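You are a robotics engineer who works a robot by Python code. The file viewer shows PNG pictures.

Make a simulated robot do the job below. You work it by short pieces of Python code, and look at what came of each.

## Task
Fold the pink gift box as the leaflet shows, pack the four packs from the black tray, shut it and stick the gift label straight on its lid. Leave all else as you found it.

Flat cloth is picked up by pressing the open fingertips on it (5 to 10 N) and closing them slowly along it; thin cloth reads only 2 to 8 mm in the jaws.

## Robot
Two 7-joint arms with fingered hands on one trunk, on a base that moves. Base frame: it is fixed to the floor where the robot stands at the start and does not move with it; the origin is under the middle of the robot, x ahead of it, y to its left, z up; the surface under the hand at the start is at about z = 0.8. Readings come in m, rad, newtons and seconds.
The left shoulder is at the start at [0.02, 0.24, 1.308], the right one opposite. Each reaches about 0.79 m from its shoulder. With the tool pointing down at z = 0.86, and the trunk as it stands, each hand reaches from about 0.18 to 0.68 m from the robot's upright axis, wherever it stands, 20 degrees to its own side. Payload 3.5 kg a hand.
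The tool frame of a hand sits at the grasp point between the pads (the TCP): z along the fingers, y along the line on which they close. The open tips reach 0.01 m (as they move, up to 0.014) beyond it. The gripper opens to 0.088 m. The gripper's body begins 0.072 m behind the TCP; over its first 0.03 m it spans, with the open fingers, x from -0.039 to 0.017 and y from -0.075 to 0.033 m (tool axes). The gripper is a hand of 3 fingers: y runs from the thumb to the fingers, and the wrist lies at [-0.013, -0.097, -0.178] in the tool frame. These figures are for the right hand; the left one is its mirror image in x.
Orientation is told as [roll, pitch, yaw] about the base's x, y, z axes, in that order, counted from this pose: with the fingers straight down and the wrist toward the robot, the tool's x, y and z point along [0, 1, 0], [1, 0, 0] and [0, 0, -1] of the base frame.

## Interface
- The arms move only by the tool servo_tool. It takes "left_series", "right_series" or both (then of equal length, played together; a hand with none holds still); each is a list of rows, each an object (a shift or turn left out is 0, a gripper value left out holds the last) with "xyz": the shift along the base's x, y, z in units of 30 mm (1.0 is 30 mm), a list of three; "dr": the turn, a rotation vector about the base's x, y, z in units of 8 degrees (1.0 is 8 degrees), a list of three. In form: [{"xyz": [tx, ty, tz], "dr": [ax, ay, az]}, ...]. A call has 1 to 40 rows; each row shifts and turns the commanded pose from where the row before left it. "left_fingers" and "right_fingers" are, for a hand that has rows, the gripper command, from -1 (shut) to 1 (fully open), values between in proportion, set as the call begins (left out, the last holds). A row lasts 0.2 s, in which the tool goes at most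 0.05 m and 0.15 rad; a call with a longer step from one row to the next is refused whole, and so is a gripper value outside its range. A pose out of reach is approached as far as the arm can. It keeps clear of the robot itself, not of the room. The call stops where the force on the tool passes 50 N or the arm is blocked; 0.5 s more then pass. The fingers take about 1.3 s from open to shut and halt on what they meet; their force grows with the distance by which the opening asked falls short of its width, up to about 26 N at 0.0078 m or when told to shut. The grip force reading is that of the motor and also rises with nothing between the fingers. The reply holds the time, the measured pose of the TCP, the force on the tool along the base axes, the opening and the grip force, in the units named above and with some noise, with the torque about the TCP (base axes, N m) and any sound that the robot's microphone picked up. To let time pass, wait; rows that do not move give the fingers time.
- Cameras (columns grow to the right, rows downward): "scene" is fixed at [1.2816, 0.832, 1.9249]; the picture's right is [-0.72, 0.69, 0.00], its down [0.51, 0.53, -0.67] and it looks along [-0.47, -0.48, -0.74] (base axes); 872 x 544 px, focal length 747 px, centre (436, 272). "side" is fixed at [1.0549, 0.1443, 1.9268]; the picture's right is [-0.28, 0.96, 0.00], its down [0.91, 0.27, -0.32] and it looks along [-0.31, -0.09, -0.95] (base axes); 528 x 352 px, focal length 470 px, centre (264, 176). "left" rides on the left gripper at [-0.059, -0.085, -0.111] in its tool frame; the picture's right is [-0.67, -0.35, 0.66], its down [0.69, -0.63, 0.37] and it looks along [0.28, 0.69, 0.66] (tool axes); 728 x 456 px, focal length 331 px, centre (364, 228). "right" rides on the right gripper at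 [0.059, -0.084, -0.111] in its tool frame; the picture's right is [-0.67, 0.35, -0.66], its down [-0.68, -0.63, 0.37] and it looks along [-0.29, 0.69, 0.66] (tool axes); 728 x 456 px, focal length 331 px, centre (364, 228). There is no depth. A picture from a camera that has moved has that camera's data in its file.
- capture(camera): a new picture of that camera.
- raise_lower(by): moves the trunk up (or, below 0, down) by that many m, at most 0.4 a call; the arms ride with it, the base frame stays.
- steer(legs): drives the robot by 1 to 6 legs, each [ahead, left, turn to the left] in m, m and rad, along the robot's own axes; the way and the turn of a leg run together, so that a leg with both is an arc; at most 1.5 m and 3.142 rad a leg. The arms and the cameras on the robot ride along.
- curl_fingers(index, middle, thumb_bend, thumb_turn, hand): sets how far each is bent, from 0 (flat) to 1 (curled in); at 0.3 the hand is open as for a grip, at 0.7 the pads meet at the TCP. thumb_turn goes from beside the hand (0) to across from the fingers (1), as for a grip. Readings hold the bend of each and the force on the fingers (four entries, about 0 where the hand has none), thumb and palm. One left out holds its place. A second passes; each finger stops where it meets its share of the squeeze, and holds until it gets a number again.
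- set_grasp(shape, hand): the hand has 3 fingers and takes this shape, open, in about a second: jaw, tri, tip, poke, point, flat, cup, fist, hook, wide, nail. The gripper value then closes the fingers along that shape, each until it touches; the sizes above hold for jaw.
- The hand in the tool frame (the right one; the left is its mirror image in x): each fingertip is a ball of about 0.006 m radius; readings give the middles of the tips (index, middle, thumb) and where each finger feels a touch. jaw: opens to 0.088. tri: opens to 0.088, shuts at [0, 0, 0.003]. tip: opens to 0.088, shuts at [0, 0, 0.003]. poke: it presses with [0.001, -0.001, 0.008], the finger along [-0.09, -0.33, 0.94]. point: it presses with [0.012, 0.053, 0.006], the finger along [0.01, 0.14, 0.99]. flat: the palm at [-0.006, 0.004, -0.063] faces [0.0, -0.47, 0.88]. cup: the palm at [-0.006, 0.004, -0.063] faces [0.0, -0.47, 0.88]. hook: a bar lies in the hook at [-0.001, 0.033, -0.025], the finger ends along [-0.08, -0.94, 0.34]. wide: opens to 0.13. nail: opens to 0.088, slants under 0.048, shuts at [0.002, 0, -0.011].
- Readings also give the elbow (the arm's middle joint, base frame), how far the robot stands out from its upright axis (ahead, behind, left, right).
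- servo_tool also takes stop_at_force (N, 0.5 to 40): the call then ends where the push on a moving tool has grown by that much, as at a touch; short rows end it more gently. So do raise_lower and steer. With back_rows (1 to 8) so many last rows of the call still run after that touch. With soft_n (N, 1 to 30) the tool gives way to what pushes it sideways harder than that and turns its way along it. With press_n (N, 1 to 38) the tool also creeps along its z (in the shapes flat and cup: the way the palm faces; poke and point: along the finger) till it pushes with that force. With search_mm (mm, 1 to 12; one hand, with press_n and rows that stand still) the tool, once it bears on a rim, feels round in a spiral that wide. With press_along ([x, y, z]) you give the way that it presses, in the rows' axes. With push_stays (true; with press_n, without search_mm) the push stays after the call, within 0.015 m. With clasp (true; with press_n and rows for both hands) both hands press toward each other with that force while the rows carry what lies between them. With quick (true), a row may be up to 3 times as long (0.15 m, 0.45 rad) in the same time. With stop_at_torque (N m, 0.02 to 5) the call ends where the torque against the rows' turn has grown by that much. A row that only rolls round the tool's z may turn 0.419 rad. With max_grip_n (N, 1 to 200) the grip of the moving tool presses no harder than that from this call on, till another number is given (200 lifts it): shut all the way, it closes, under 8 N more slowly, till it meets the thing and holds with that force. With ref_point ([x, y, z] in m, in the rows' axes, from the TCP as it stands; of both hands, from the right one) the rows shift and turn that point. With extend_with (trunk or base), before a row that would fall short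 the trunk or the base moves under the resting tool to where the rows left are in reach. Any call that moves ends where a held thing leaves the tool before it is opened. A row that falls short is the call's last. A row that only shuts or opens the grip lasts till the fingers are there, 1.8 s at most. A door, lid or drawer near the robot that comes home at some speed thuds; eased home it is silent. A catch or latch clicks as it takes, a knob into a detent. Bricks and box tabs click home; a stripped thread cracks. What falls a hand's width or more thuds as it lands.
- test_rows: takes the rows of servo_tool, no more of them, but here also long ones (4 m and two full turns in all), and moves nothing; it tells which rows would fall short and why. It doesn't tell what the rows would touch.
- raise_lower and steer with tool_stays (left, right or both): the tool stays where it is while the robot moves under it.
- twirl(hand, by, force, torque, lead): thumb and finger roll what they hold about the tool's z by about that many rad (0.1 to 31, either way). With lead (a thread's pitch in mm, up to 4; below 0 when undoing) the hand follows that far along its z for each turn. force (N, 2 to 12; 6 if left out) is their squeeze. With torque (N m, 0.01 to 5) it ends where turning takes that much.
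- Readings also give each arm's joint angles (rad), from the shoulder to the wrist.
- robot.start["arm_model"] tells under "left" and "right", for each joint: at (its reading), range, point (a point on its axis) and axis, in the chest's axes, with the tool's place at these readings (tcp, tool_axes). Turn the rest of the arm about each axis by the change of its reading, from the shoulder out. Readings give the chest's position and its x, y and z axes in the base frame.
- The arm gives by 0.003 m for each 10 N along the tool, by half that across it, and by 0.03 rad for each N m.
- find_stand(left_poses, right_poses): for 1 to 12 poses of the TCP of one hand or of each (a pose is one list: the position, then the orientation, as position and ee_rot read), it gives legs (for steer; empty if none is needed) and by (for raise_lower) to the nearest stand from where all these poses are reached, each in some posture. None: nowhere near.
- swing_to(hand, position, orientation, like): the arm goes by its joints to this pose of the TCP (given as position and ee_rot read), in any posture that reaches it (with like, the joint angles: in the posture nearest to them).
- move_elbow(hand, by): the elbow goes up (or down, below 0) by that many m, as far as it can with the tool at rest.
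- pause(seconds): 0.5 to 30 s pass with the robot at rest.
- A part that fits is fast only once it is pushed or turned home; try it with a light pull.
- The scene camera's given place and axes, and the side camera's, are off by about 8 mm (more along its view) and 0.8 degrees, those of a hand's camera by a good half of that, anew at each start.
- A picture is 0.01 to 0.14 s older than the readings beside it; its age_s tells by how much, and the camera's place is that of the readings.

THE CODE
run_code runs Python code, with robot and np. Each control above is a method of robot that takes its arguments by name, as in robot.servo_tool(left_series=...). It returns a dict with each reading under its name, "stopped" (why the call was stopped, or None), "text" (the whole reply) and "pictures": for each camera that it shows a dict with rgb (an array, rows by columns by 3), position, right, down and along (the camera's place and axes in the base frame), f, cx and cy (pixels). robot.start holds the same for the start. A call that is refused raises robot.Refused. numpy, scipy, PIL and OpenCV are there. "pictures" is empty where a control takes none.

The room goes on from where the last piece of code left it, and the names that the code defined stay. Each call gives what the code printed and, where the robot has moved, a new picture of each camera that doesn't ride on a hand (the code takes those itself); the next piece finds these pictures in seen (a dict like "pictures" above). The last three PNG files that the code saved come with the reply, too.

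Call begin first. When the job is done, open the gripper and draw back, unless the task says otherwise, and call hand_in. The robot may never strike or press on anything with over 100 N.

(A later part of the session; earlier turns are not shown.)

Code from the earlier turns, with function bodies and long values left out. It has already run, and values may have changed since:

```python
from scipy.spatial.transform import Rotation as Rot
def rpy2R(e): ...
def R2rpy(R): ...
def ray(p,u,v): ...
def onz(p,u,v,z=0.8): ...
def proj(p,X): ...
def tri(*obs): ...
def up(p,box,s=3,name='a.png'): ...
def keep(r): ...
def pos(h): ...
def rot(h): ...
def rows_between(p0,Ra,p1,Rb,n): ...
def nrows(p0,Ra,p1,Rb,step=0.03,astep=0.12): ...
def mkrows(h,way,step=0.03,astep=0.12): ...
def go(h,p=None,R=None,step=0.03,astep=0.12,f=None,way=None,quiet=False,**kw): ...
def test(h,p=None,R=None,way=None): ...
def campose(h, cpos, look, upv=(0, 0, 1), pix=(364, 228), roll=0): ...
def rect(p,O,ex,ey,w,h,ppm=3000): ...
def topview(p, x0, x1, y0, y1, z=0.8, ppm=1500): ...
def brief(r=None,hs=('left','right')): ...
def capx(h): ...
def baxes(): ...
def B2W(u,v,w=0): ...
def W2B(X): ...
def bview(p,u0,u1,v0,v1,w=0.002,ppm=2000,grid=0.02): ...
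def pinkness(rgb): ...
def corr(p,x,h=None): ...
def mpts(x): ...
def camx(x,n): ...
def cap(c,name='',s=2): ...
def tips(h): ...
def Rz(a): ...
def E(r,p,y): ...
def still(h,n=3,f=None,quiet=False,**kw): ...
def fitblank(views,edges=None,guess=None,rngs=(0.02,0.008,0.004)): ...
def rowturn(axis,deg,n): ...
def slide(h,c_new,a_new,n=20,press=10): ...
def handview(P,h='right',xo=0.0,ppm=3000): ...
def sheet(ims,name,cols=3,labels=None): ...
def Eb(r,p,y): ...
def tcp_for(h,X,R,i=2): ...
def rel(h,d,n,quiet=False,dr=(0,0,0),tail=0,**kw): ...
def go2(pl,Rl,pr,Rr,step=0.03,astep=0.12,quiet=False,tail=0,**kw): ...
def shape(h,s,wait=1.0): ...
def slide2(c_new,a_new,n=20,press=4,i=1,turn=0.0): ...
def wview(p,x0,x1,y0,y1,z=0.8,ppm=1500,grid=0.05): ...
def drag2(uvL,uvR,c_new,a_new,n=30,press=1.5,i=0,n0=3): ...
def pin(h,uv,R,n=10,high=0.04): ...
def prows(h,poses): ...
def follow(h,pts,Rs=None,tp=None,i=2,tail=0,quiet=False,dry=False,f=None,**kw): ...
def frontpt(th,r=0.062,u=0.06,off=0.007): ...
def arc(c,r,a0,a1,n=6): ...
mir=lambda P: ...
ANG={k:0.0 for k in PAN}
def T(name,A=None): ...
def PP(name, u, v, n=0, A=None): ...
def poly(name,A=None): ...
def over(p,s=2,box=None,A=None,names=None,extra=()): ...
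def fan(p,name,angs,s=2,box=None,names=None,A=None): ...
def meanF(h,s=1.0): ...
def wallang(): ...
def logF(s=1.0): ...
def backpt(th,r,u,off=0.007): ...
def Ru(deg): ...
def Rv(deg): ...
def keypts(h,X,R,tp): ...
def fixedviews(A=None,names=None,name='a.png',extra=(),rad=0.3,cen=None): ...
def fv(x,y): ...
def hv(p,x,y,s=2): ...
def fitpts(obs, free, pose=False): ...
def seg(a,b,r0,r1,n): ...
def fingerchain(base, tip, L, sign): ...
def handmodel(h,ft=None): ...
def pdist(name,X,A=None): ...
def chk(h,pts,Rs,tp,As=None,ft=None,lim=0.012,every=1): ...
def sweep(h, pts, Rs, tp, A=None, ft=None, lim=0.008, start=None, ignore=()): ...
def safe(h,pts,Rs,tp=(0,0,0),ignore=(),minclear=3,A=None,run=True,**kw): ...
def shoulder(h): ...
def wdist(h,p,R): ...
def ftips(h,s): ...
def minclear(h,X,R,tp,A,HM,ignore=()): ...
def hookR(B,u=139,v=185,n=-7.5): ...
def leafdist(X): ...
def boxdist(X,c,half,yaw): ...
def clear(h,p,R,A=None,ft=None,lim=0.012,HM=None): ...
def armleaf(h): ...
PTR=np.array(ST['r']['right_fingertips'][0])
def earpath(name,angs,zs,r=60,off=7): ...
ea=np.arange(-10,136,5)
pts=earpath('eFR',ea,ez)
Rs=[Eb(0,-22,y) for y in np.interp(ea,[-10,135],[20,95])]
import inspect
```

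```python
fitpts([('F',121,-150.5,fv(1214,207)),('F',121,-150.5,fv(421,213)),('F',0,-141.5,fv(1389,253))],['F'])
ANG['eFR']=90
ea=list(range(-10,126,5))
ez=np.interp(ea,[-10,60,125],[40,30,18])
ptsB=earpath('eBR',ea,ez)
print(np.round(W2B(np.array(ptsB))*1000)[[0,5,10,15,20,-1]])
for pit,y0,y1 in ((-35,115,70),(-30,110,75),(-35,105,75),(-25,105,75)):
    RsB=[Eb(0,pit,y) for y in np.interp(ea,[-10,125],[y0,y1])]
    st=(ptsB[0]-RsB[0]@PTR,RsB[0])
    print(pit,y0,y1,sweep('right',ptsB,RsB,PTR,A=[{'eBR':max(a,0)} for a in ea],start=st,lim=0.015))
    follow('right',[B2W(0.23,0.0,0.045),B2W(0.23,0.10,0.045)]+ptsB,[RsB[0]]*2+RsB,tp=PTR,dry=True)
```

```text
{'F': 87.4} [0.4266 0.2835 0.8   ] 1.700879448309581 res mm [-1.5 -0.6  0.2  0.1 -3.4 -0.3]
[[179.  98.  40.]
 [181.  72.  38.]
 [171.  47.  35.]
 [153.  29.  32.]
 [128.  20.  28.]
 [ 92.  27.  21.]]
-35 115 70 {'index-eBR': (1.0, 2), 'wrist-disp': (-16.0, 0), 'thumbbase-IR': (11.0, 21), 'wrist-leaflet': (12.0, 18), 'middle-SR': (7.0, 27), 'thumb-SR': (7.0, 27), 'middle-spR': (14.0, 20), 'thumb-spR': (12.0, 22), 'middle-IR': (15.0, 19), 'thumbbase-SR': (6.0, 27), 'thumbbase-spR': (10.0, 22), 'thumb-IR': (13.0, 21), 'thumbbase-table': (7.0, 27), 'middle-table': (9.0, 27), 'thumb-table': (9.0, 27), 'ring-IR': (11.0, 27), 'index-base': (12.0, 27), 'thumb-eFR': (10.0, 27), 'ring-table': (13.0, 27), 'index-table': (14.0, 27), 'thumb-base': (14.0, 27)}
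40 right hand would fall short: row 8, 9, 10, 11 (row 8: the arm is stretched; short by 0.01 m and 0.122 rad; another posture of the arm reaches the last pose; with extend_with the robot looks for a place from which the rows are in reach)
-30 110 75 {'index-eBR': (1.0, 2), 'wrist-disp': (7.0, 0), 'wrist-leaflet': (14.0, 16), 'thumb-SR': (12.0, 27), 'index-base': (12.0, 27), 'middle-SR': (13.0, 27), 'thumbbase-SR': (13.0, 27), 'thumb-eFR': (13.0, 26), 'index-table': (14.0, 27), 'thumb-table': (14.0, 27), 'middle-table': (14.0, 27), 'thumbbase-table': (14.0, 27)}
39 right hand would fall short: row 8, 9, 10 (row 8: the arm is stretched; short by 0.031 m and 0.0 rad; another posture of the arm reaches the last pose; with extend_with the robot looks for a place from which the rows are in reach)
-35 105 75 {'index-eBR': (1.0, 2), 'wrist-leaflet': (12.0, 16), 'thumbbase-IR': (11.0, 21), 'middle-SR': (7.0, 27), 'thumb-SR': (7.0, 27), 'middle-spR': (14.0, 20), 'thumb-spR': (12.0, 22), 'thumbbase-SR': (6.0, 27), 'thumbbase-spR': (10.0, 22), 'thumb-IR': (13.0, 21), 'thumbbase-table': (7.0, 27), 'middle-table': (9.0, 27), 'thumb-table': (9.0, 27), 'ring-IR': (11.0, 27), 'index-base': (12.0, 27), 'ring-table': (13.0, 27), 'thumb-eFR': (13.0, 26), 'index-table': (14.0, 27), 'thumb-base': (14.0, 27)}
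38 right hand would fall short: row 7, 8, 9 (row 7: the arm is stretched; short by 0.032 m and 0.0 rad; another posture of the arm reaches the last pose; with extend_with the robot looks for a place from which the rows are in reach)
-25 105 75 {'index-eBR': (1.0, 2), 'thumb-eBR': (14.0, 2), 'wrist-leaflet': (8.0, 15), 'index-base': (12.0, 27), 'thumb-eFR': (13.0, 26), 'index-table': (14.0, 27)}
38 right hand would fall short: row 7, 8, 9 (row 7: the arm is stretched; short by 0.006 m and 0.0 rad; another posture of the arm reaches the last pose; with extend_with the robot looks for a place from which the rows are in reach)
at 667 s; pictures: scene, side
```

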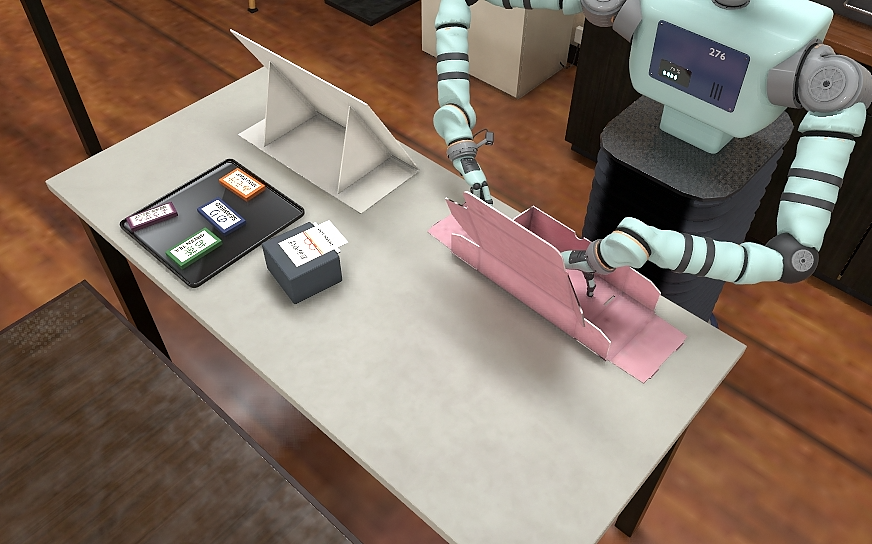

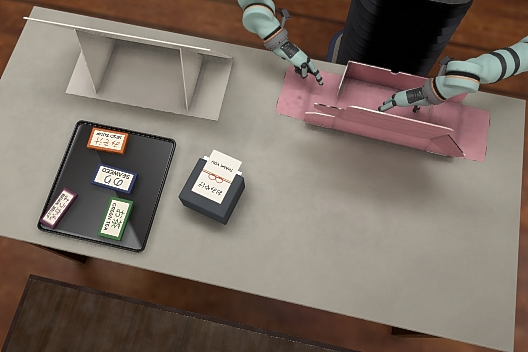

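```python
ptsB=earpath('eBR',ea,ez,r=64)
for pit,y0,y1 in ((-22,92,75),(-18,95,75),(-22,85,75),(-15,90,70)):
    RsB=[Eb(0,pit,y) for y in np.interp(ea,[-10,125],[y0,y1])]
    st=(ptsB[0]-RsB[0]@PTR,RsB[0])
    print(pit,y0,y1,sweep('right',ptsB,RsB,PTR,A=[{'eBR':max(a,0)} for a in ea],start=st,lim=0.015))
    follow('right',[B2W(0.215,0.0,0.045),B2W(0.215,0.10,0.042)]+ptsB,[Eb(0,pit,70),RsB[0]]+RsB,tp=PTR,dry=True)
    print(sweep('right',[B2W(0.215,0.0,0.045),B2W(0.215,0.10,0.042),ptsB[0]],[Eb(0,pit,70),RsB[0],RsB[0]],PTR,lim=0.02))
```

```text
-22 92 75 {'index-eBR': (0.0, 2), 'wrist-leaflet': (-8.0, 11), 'index-eFR': (14.0, 21), 'thumb-eFR': (9.0, 26), 'index-base': (12.0, 27), 'index-table': (14.0, 27)}
33 right hand would fall short: row 5 (row 5: the arm is stretched; short by 0.014 m and 0.052 rad; another posture of the arm reaches the last pose; with extend_with the robot looks for a place from which the rows are in reach)
{'wrist-leaflet': (-42.0, 1), 'cam-leaflet': (3.0, 1), 'index-eBR': (11.0, 2), 'thumb-eBR': (18.0, 2)}
-18 95 75 {'index-eBR': (0.0, 2), 'thumb-eBR': (15.0, 2), 'wrist-leaflet': (-2.0, 10), 'index-eFR': (14.0, 21), 'thumb-eFR': (9.0, 26), 'index-base': (13.0, 27), 'index-table': (14.0, 27)}
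34 right hand would fall short: row 6 (row 6: the arm is stretched; short by 0.013 m and 0.052 rad; another posture of the arm reaches the last pose; with extend_with the robot looks for a place from which the rows are in reach)
{'wrist-leaflet': (-44.0, 1), 'cam-leaflet': (4.0, 1), 'index-eBR': (11.0, 2), 'thumb-eBR': (19.0, 2)}
-22 85 75 {'index-eBR': (-0.0, 2), 'thumb-eBR': (14.0, 1), 'wrist-leaflet': (-15.0, 10), 'index-eFR': (14.0, 21), 'thumb-eFR': (9.0, 26), 'index-base': (12.0, 27), 'index-table': (14.0, 27)}
33 every row is in reach
{'wrist-leaflet': (-42.0, 1), 'cam-leaflet': (6.0, 1), 'index-eBR': (11.0, 2), 'thumb-eBR': (15.0, 2)}
-15 90 70 {'index-eBR': (0.0, 2), 'thumb-eBR': (14.0, 1), 'wrist-leaflet': (-6.0, 8), 'index-eFR': (14.0, 21), 'thumb-eFR': (7.0, 25), 'index-base': (13.0, 27), 'index-table': (14.0, 27)}
33 every row is in reach
{'wrist-leaflet': (-40.0, 1), 'index-eBR': (11.0, 2), 'cam-leaflet': (9.0, 1), 'thumb-eBR': (16.0, 2)}
at 673 s; pictures: scene, side
```

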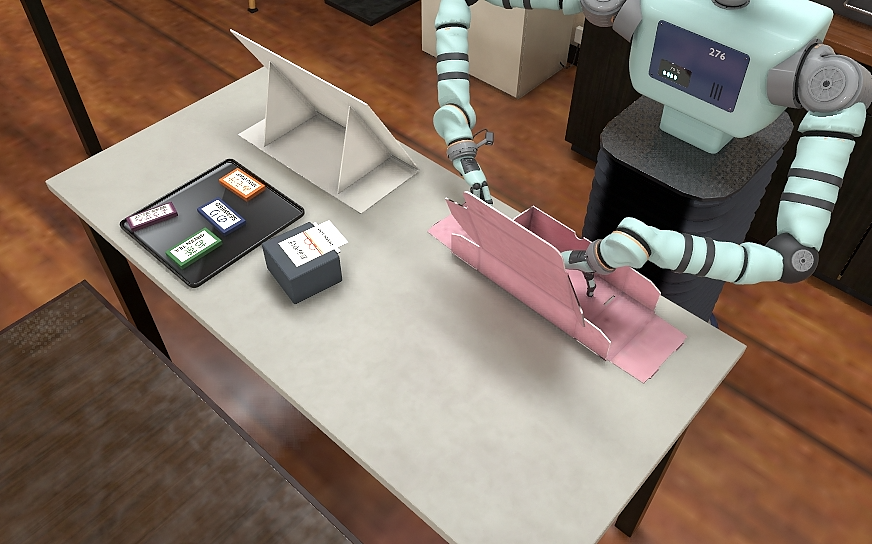

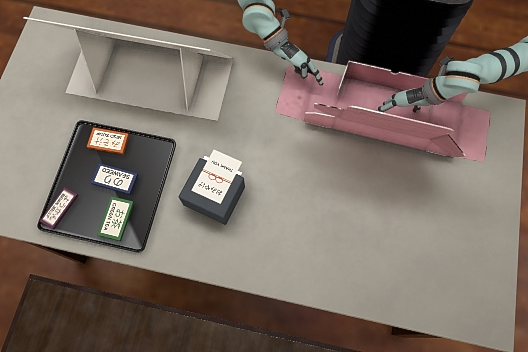

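```python
import itertools,time
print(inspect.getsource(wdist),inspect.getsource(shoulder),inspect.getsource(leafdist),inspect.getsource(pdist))
def mincl(h,p,R,A=None,HM=None,ignore=(),lim=0.025):
    c=[(float(s.split(':')[1]),s.split(':')[0]) for s in clear(h,p,R,A,lim=lim,HM=HM) if not any(i in s for i in ignore)]
    return min(c) if c else (lim*1000,'')
def bestori(h,X,tp,A=None,rolls=(0,),pits=range(-40,11,10),yaws=range(20,121,10),ignore=(),ft=None,top=5,wr=(0.29,0.575)):
    HM=handmodel(h,ft);out=[]
    for o in itertools.product(rolls,pits,yaws):
        R=Eb(*o);p=np.array(X)-R@tp;w=wdist(h,p,R)
        if not wr[0]<w<wr[1]: continue
        d,n=mincl(h,p,R,A,HM,ignore);out.append((d,o,n,round(w,3)))
    out.sort(key=lambda x:-x[0]);return out[:top]
t0=time.time()
for X,a in ((B2W(0.212,0.085,0.04),0),(ptsB[0],0),(ptsB[5],15),(ptsB[10],40),(ptsB[15],65),(ptsB[20],90),(ptsB[26],120)):
    print(a,bestori('right',X,PTR,{'eBR':a},rolls=(-20,0,20),ignore=('index-eBR','index-base','index-table','index-eFR'),top=7))
print(time.time()-t0)
```

```text
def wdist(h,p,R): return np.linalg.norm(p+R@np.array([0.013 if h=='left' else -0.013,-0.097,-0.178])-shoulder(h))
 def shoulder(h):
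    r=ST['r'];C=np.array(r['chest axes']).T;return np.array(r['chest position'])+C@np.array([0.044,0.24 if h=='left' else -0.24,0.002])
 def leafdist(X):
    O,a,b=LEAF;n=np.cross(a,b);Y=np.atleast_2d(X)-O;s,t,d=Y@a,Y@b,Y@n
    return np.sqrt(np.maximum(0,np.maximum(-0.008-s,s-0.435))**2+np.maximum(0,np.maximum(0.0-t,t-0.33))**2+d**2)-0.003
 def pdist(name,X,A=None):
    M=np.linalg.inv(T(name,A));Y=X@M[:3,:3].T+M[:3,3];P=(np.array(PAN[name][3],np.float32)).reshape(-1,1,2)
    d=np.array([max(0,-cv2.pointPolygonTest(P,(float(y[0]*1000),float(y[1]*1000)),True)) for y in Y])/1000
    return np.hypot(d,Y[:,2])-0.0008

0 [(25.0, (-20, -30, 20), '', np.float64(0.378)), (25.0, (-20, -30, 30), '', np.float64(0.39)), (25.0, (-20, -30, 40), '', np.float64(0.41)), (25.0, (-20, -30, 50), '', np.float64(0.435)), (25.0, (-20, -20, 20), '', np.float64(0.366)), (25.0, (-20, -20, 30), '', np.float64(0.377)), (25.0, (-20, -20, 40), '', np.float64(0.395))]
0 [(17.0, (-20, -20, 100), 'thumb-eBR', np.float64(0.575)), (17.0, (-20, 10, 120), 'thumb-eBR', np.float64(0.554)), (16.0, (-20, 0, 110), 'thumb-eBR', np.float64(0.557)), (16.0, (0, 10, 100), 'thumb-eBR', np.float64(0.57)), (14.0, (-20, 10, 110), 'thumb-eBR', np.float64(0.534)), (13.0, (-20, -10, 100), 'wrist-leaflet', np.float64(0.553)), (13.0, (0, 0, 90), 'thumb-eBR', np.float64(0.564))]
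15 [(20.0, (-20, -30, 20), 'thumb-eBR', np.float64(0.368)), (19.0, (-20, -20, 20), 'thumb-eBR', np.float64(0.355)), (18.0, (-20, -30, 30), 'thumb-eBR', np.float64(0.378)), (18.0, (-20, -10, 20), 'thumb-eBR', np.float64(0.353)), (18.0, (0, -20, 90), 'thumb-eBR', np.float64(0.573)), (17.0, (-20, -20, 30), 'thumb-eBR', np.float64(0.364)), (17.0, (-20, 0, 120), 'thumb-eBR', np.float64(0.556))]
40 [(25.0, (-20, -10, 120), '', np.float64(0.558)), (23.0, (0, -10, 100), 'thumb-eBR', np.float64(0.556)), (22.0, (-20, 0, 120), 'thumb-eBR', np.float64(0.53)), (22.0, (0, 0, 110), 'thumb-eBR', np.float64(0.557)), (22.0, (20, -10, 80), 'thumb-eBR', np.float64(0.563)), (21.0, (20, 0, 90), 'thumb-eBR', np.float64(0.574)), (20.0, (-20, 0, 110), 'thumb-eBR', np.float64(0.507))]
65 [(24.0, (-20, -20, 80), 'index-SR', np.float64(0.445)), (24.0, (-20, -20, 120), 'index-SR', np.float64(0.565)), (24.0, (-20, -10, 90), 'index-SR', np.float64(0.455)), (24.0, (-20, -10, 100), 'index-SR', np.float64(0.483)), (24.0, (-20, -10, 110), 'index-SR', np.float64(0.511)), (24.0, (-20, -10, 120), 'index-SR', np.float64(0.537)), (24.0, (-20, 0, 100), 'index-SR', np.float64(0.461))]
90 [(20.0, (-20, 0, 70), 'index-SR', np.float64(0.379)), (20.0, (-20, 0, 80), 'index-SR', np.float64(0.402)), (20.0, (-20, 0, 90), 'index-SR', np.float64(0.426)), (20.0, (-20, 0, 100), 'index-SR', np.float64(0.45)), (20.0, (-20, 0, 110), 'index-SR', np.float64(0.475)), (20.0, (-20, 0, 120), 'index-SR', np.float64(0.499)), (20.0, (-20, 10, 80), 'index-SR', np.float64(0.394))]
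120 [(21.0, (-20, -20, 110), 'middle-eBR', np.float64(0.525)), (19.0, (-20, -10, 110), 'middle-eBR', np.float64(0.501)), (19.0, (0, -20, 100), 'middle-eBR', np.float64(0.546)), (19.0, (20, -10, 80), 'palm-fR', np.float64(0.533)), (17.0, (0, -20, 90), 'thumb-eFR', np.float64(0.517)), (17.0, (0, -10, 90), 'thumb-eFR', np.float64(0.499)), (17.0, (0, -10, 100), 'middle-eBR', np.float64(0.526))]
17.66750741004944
at 673 s; pictures: none, as the robot has not moved
```

```python
for o0 in ((-10,0,95),(-20,0,105),(0,5,95),(-10,5,100)):
    R0=Eb(*o0)
    ap=[B2W(0.165,0.0,0.06),B2W(0.175,0.04,0.08),B2W(0.192,0.07,0.082),B2W(0.192,0.1,0.075),ptsB[0]]
    Ra=[Eb(0,-10,65),Eb(o0[0],o0[1],85),R0,R0,R0]
    oo=np.array([np.interp(ea,[-10,45,90,125],[o0[i],(-10,-5,100)[i],(-10,-12,95)[i],(0,-20,90)[i]]) for i in range(3)]).T
    RsB=[Eb(*o) for o in oo]
    print(o0,sweep('right',ap,Ra,PTR,lim=0.015))
    print(sweep('right',ptsB,RsB,PTR,A=[{'eBR':max(a,0)} for a in ea],start=(ptsB[0]-RsB[0]@PTR,RsB[0]),lim=0.015))
    follow('right',ap+ptsB,Ra+RsB,tp=PTR,dry=True)
```

```text
(-10, 0, 95) {'index-SR': (10.0, 0), 'index-spR': (10.0, 0), 'index-IR': (10.0, 0), 'index-table': (11.0, 0), 'ring-fR': (-8.0, 1), 'wrist-fR': (5.0, 1), 'palm-fR': (-9.0, 1), 'thumbbase-fR': (-8.0, 1), 'middle-fR': (2.0, 1), 'thumb-fR': (-6.0, 1), 'index-eBR': (8.0, 4), 'wrist-leaflet': (14.0, 3), 'thumb-eBR': (13.0, 4)}
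{'index-eBR': (-2.0, 2), 'middle-fR': (-3.0, 10), 'palm-fR': (-16.0, 15), 'ring-fR': (-14.0, 11), 'middle-eBR': (-8.0, 16), 'thumbbase-fR': (-13.0, 12), 'wrist-fR': (-30.0, 20), 'ring-lid': (-13.0, 20), 'wrist-lid': (-9.0, 21), 'wrist-tuck': (-5.0, 20), 'thumb-fR': (-6.0, 23), 'middle-B': (-6.0, 27), 'thumb-eBR': (-8.0, 23), 'cam-fR': (6.0, 20), 'thumbbase-B': (-10.0, 24), 'thumb-B': (-8.0, 24), 'middle-lid': (-6.0, 27), 'palm-lid': (-12.0, 25), 'thumbbase-eBR': (-6.0, 22), 'thumbbase-lid': (-9.0, 24), 'thumb-lid': (-6.0, 24), 'index-eFR': (14.0, 21), 'index-base': (13.0, 27), 'palm-B': (13.0, 27), 'palm-eBR': (12.0, 27), 'index-table': (15.0, 27)}
59 every row is in reach
(-20, 0, 105) {'index-IR': (-6.0, 0), 'index-table': (-12.0, 0), 'cam-lid': (7.0, 2), 'cam-tuck': (3.0, 2), 'cam-fR': (12.0, 2), 'thumbbase-fR': (-12.0, 2), 'thumb-fR': (-9.0, 2), 'ring-fR': (-3.0, 2), 'ring-lid': (9.0, 2), 'wrist-lid': (11.0, 2), 'wrist-tuck': (5.0, 2), 'middle-fR': (-7.0, 2), 'palm-fR': (-12.0, 3), 'wrist-fR': (14.0, 2), 'ring-tuck': (14.0, 2), 'index-eBR': (6.0, 4), 'index-fR': (6.0, 4)}
{'index-eBR': (-4.0, 2), 'middle-eBR': (13.0, 17), 'thumb-eBR': (-7.0, 24), 'middle-eFR': (-5.0, 21), 'thumb-eFR': (6.0, 18), 'index-eFR': (13.0, 21), 'index-base': (14.0, 27)}
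62 every row is in reach
(0, 5, 95) {'index-eBR': (10.0, 4), 'index-fR': (-4.0, 4), 'thumb-fR': (-4.0, 4), 'cam-lid': (-5.0, 4), 'palm-fR': (-9.0, 4), 'cam-tuck': (8.0, 3), 'middle-fR': (9.0, 4), 'thumbbase-fR': (3.0, 4), 'thumb-eBR': (1.0, 4), 'middle-eBR': (6.0, 4)}
{'index-eBR': (-4.0, 6), 'thumb-eBR': (0.0, 0), 'index-fR': (9.0, 0), 'middle-fR': (14.0, 0), 'palm-fR': (9.0, 0), 'index-eFR': (11.0, 22), 'thumb-eFR': (-8.0, 27), 'middle-eFR': (6.0, 27), 'thumbbase-eFR': (2.0, 27), 'index-base': (13.0, 27), 'index-table': (15.0, 27)}
59 every row is in reach
(-10, 5, 100) {'index-eBR': (5.0, 4), 'index-fR': (13.0, 3), 'thumb-eBR': (2.0, 4)}
{'index-eBR': (-7.0, 2), 'palm-fR': (14.0, 0), 'thumb-eBR': (13.0, 2), 'index-eFR': (7.0, 23), 'index-base': (13.0, 27), 'middle-eBR': (8.0, 27), 'index-table': (15.0, 27)}
59 every row is in reach
at 679 s; pictures: scene, side
```

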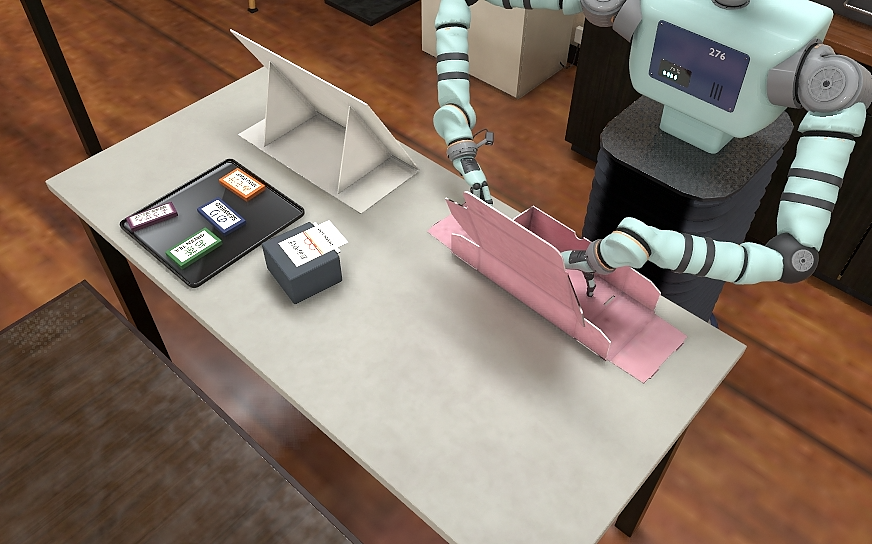

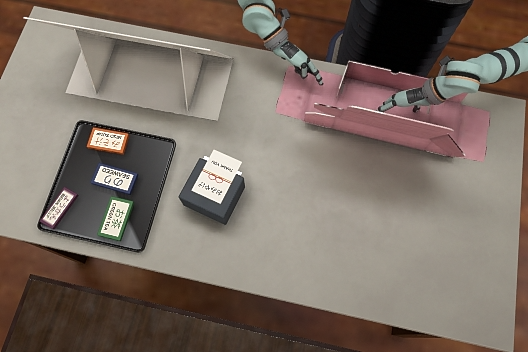

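```python
R0=np.array([[0,1,0],[1,0,0],[0,0,-1.]]).T
print(np.round(np.degrees(Rot.from_matrix(rot('right')@Eb(-0.3,-21.9,59.3).T).as_rotvec()),1))
import types
used=set()
def names(co):
    s=set(co.co_names)
    for c in co.co_consts:
        if isinstance(c,types.CodeType): s|=names(c)
    return s
for k_,v_ in list(globals().items()):
    if isinstance(v_,types.FunctionType) and v_.__globals__ is globals(): used|={n for n in names(v_.__code__) if n in globals() and not isinstance(globals()[n],(types.FunctionType,types.ModuleType))}
print(sorted(used))
for o0 in ((-10,0,95),(-20,0,105),(0,5,95),(-10,5,100)):
    Rq=Eb(*o0)
    ap=[B2W(0.165,0.0,0.06),B2W(0.175,0.04,0.08),B2W(0.192,0.07,0.082),B2W(0.192,0.1,0.075),ptsB[0]]
    Ra=[Eb(0,-10,65),Eb(o0[0],o0[1],85),Rq,Rq,Rq]
    oo=np.array([np.interp(ea,[-10,45,90,125],[o0[i],(-10,-5,100)[i],(-10,-12,95)[i],(0,-20,90)[i]]) for i in range(3)]).T
    RsB=[Eb(*o) for o in oo]
    print(o0,sweep('right',ap,Ra,PTR,lim=0.015))
    print(sweep('right',ptsB,RsB,PTR,A=[{'eBR':max(a,0)} for a in ea],start=(ptsB[0]-RsB[0]@PTR,RsB[0]),lim=0.015))
    follow('right',ap+ptsB,Ra+RsB,tp=PTR,dry=True)
```

```text
[-0. -0.  0.]
['ANG', 'BX', 'CAM', 'CC', 'EDG', 'FT', 'FV', 'LEAF', 'OBST', 'PAN', 'R0', 'Rot', 'ST', 'XE', 'nE', 'r_', 'robot', 'roll', 'x']
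(-10, 0, 95) {'index-eBR': (8.0, 4), 'wrist-leaflet': (14.0, 3), 'thumb-eBR': (13.0, 4)}
{'index-eBR': (-3.0, 2), 'thumb-eBR': (10.0, 2), 'index-eFR': (14.0, 21), 'index-base': (12.0, 27), 'index-table': (14.0, 27)}
37 every row is in reach
(-20, 0, 105) {'wrist-leaflet': (11.0, 3), 'index-eBR': (5.0, 4), 'thumb-eBR': (14.0, 4)}
{'index-eBR': (-5.0, 2), 'thumb-eBR': (11.0, 2), 'index-eFR': (14.0, 21), 'index-base': (12.0, 27), 'index-table': (14.0, 27)}
39 every row is in reach
(0, 5, 95) {'index-eBR': (11.0, 4), 'thumb-eBR': (15.0, 4)}
{'index-eBR': (-1.0, 5), 'thumb-eBR': (10.0, 2), 'index-eFR': (14.0, 21), 'index-base': (12.0, 27), 'index-table': (14.0, 27)}
38 every row is in reach
(-10, 5, 100) {'index-eBR': (8.0, 4), 'thumb-eBR': (14.0, 4)}
{'index-eBR': (-3.0, 2), 'thumb-eBR': (10.0, 2), 'index-eFR': (14.0, 21), 'index-base': (12.0, 27), 'index-table': (14.0, 27)}
38 every row is in reach
at 685 s; pictures: scene, side
```

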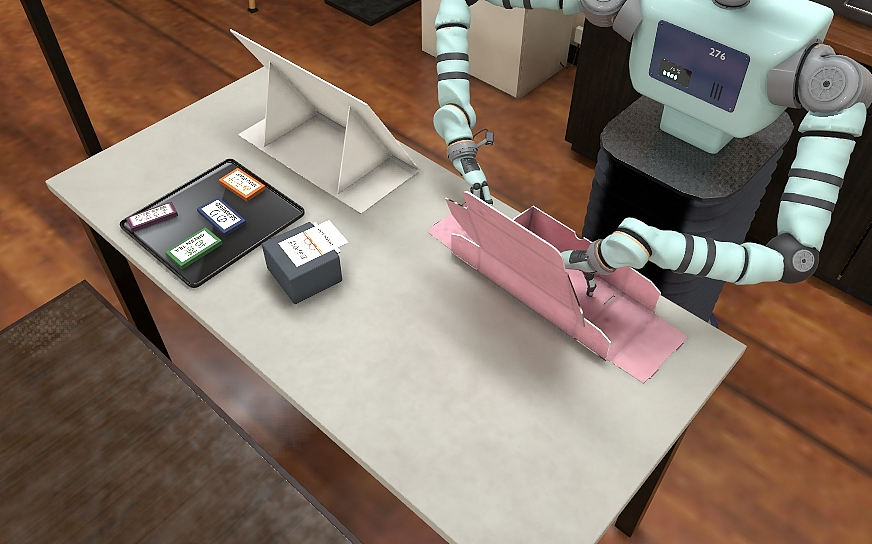

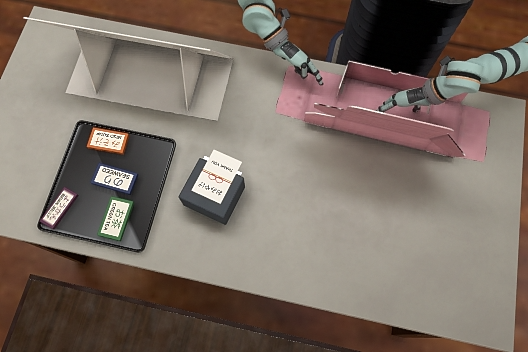

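```python
def rpy2R(e,_R0=np.array([[0,1,0],[1,0,0],[0,0,-1.]]).T): return Rot.from_euler('xyz',e).as_matrix()@_R0
o0=(0,5,95);Rq=Eb(*o0)
ap=[B2W(0.165,0.0,0.06),B2W(0.175,0.04,0.08),B2W(0.192,0.07,0.082),B2W(0.192,0.1,0.075),ptsB[0]]
Ra=[Eb(0,-10,65),Eb(o0[0],o0[1],85),Rq,Rq,Rq]
oo=np.array([np.interp(ea,[-10,45,90,125],[o0[i],(-10,-5,100)[i],(-10,-12,95)[i],(0,-20,90)[i]]) for i in range(3)]).T
RsB=[Eb(*o) for o in oo]
safe('right',ap[:2],Ra[:2],tp=PTR);print(armleaf('right'))
safe('right',ap[2:],Ra[2:],tp=PTR,stop_at_force=6);print(armleaf('right'))
fixedviews(cen=B2W(0.15,0.03,0.05))
```

```text
6 every row is in reach
right p [0.4817 0.0557 0.8847] e [ 0.   4.9 86.6] F [-0.3, 0.1, -0.1] w 0.0001 ff [0.1, 0.0, 0.1, 0.0, 0.0, 0.0]
  >> left_still pressing with: 16
  >> left_touch: [-, [0.0077, 0.0516, 0.0086], [-0.0026, -0.0545, 0.006]]
  >> stops so far: 1, the hardest at 52 N
t 688.4 stopped None
   tips [[176.8, 41.3, 80.5], [231.6, 56.0, 132.9], [199.9, 35.7, 105.3]]
0.053
4 every row is in reach
right p [0.5472 0.0516 0.8431] e [-0.2  5.  96.5] F [0.1, 0.1, -0.4] w 0.0001 ff [0.0, 0.1, 0.1, 0.1, 0.0, 0.0]
  >> left_still pressing with: 16
  >> left_touch: [-, [0.0084, 0.0512, 0.0085], [-0.0031, -0.0532, 0.0062]]
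  >> stops so far: 1, the hardest at 52 N
t 694.4 stopped None
   tips [[184.9, 97.7, 38.9], [236.3, 121.5, 91.3], [208.5, 96.0, 63.7]]
0.038
at 695 s; pictures: scene, side, a.png
```

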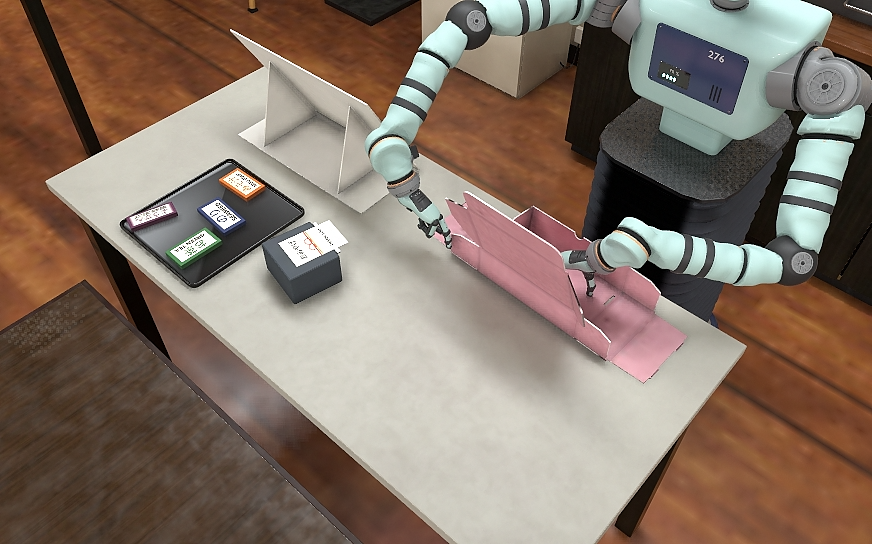

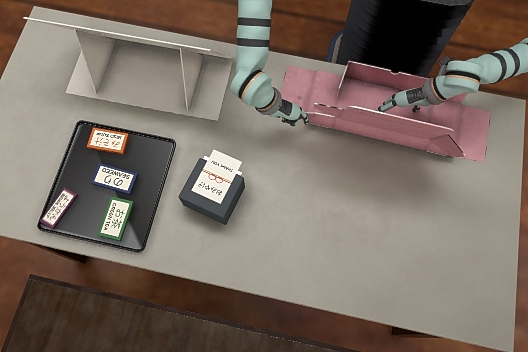

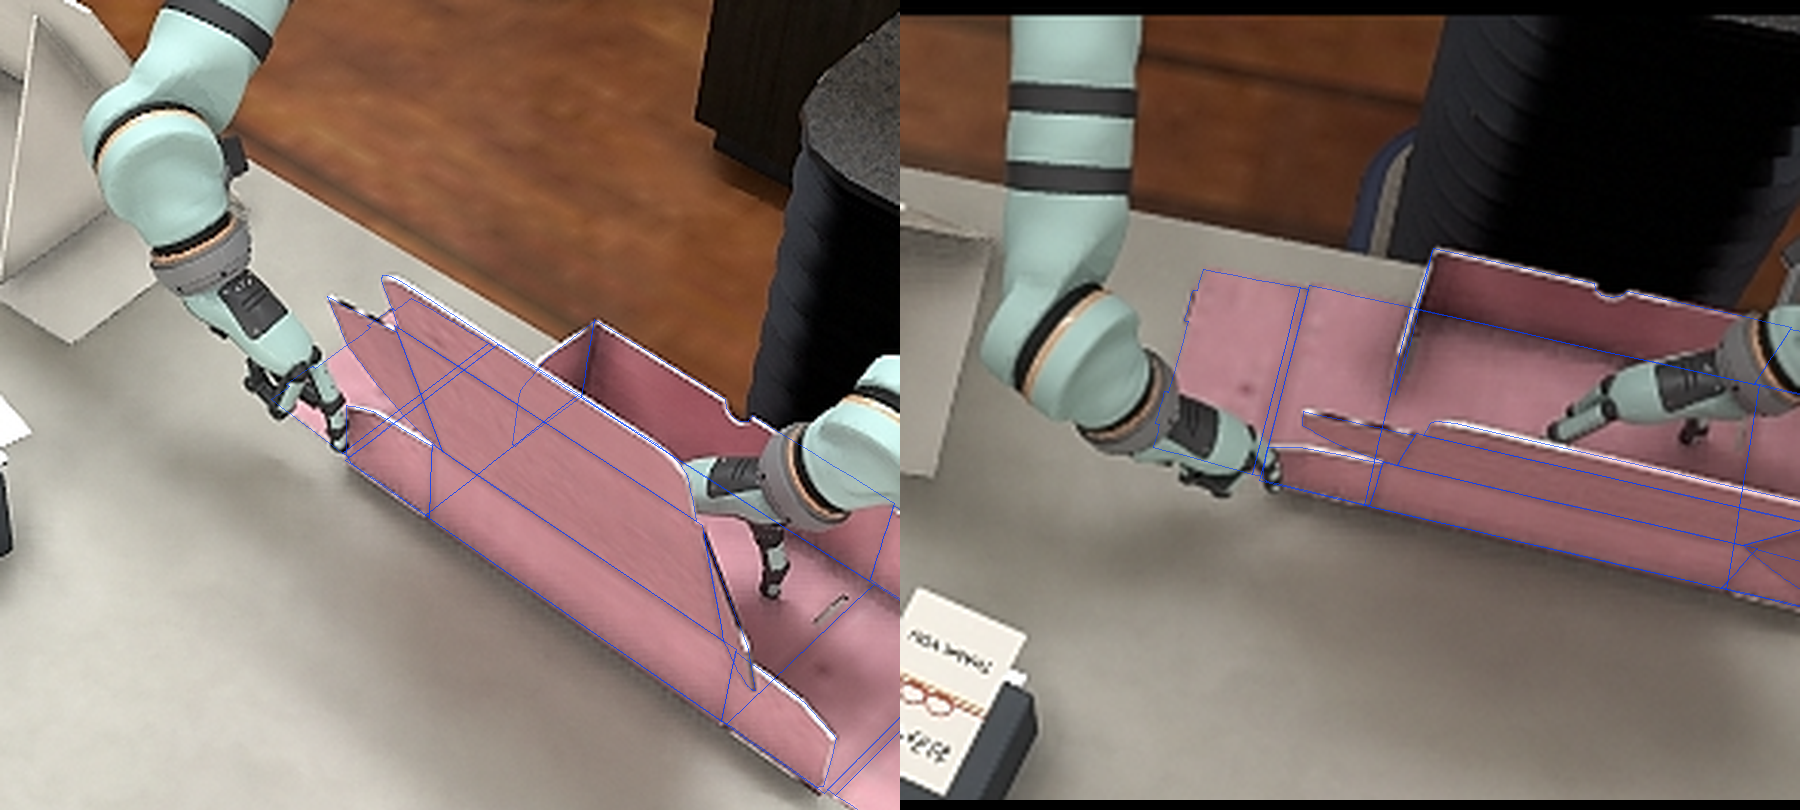

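```python
ez=np.interp(ea,[-10,60,125],[40,34,16]);ptsB=earpath('eBR',ea,ez,r=64)
print(sweep('right',ptsB,RsB,PTR,A=[{'eBR':max(a,0)} for a in ea],lim=0.010))
for k,k2 in ((1,6),(6,11),(11,16),(16,22),(22,27)):
    r=follow('right',ptsB[k:k2],RsB[k:k2],tp=PTR,quiet=True,tail=1)
    print(ea[k2-1],np.round(W2B(tips('right'))[0]*1000,1),np.round(r['right_wrist_force'],2),r['right_finger forces'],r['stopped'],'out of reach' in r['text'],armleaf('right'))
    if r['stopped'] or 'out of reach' in r['text'] or armleaf('right')<0.01: break
keep(robot.pause(seconds=1))
fixedviews({'eBR':ea[k2-1]},cen=B2W(0.1,0.03,0.05),name='b.png')
```

```text
{'index-eBR': (-1.0, 5)}
15 [185.2  73.   37.9] [1.2 1.4 0.4] [0.3, 0.0, 0.0, 0.0, 0.0, 0.0] None False 0.024
40 [181.   49.9  38.6] [ 6.8 -5.6  3.1] [8.9, 0.0, 0.0, 0.1, 0.0, 0.1] None False 0.018
65 [156.3  29.4  39.8] [ 6.2 -4.3  3.6] [3.4, 0.1, 0.1, 0.1, 0.1, 0.1] None False 0.03
95 [124.1  14.   21.4] [ 6.1 -4.3  1.7] [7.5, 0.0, 0.1, 0.1, 0.0, 0.0] None False 0.049
120 [91.8 21.3 18.6] [ 0.1 -0.3  0.5] [0.0, 0.1, 0.1, 0.0, 0.1, 0.0] None False 0.056
at 708 s; pictures: scene, side, b.png
```

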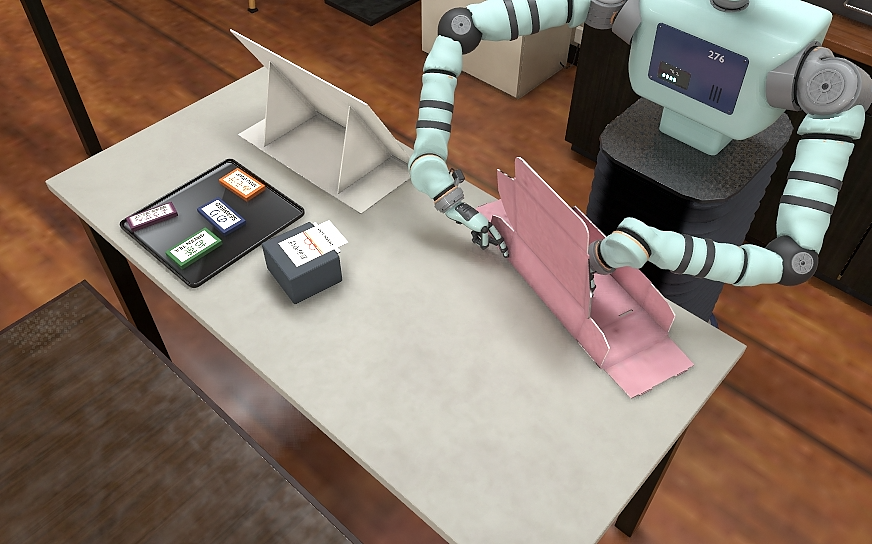

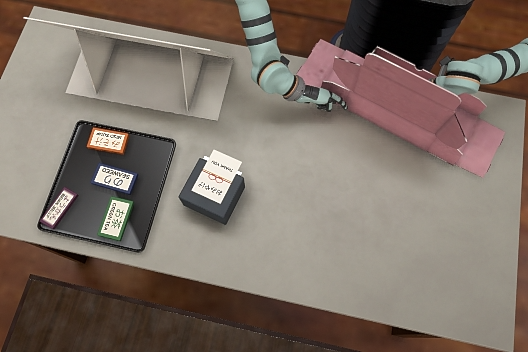

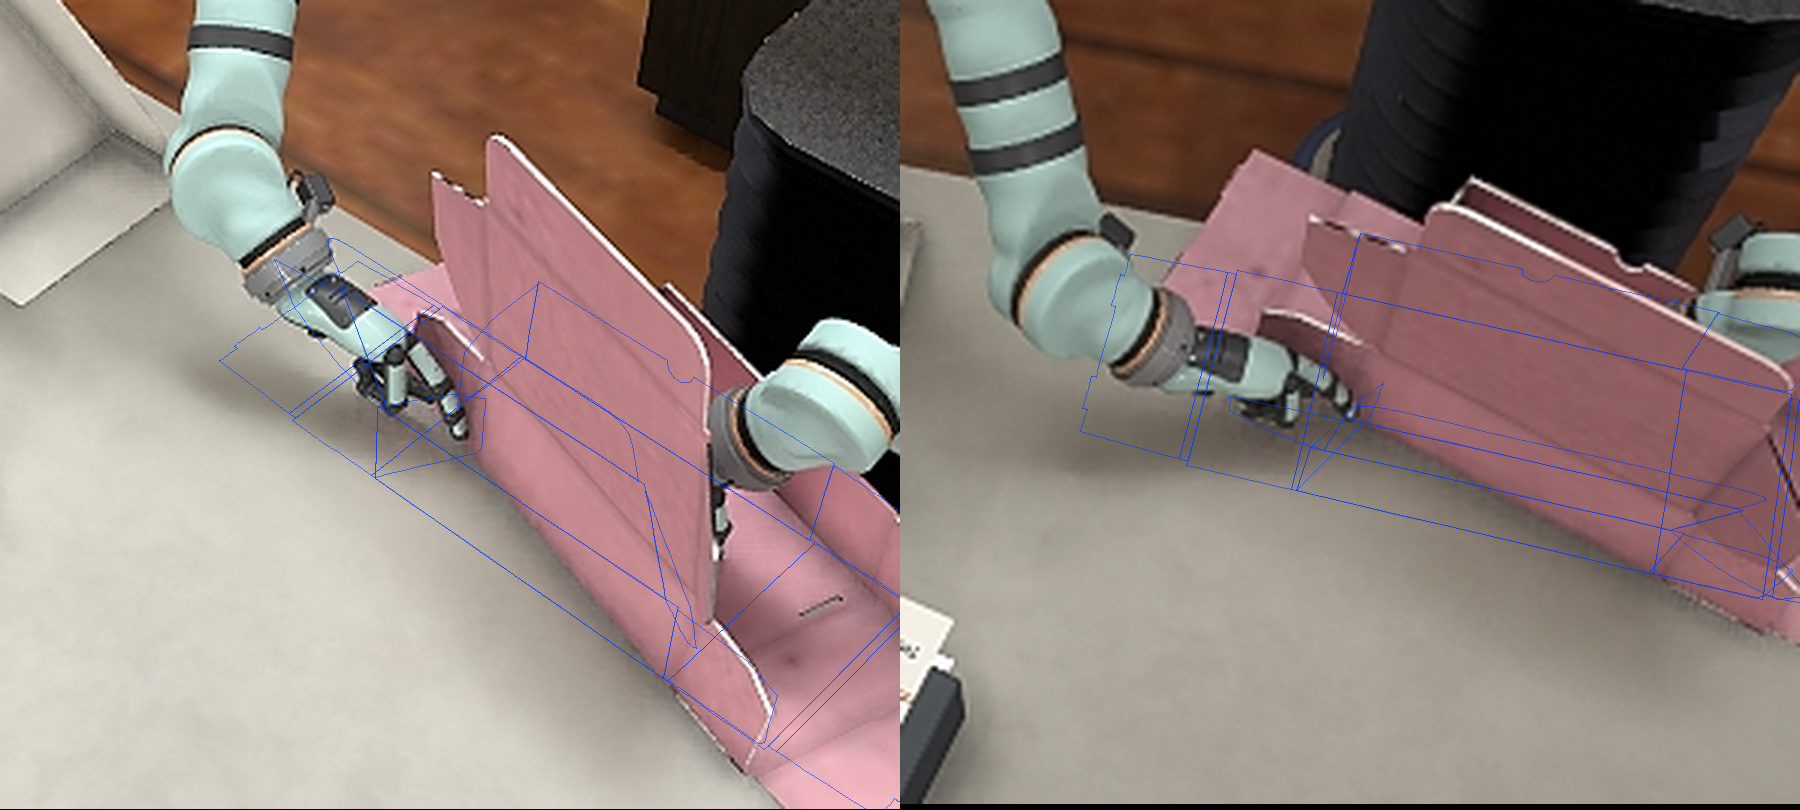

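```python
r=rel('right',[0.03,-0.02,0.0],3)
print(r['left_wrist_force'],r['left_finger forces'],pos('left'))
pR=cap('right','c.png');pL=cap('left','b.png')
fixedviews(names=[],cen=B2W(0,0,0.05))
```

```text
right p [0.4945 0.1188 0.8011] e [ -1.5 -18.6  93. ] F [0.2, -0.7, -0.3] w 0.0807 ff [0.0, 0.1, 0.0, 0.0, 0.0, 0.0]
  >> left_still pressing with: 16
  >> left_touch: [-, [0.0074, 0.0523, 0.0092], [-0.0039, -0.0536, 0.0059]]
  >> stops so far: 1, the hardest at 52 N
t 712.0 stopped None
   tips [[115.8, 50.5, 17.9], [187.2, 70.1, 44.9], [149.2, 46.8, 30.9]]
[1.8, 1.2, 15.8] [0.0, 5.7, 0.0, 0.0, 9.8, 0.1] [0.4217 0.3239 0.8107]
at 715 s; pictures: scene, side, c.png, b.png, a.png
```

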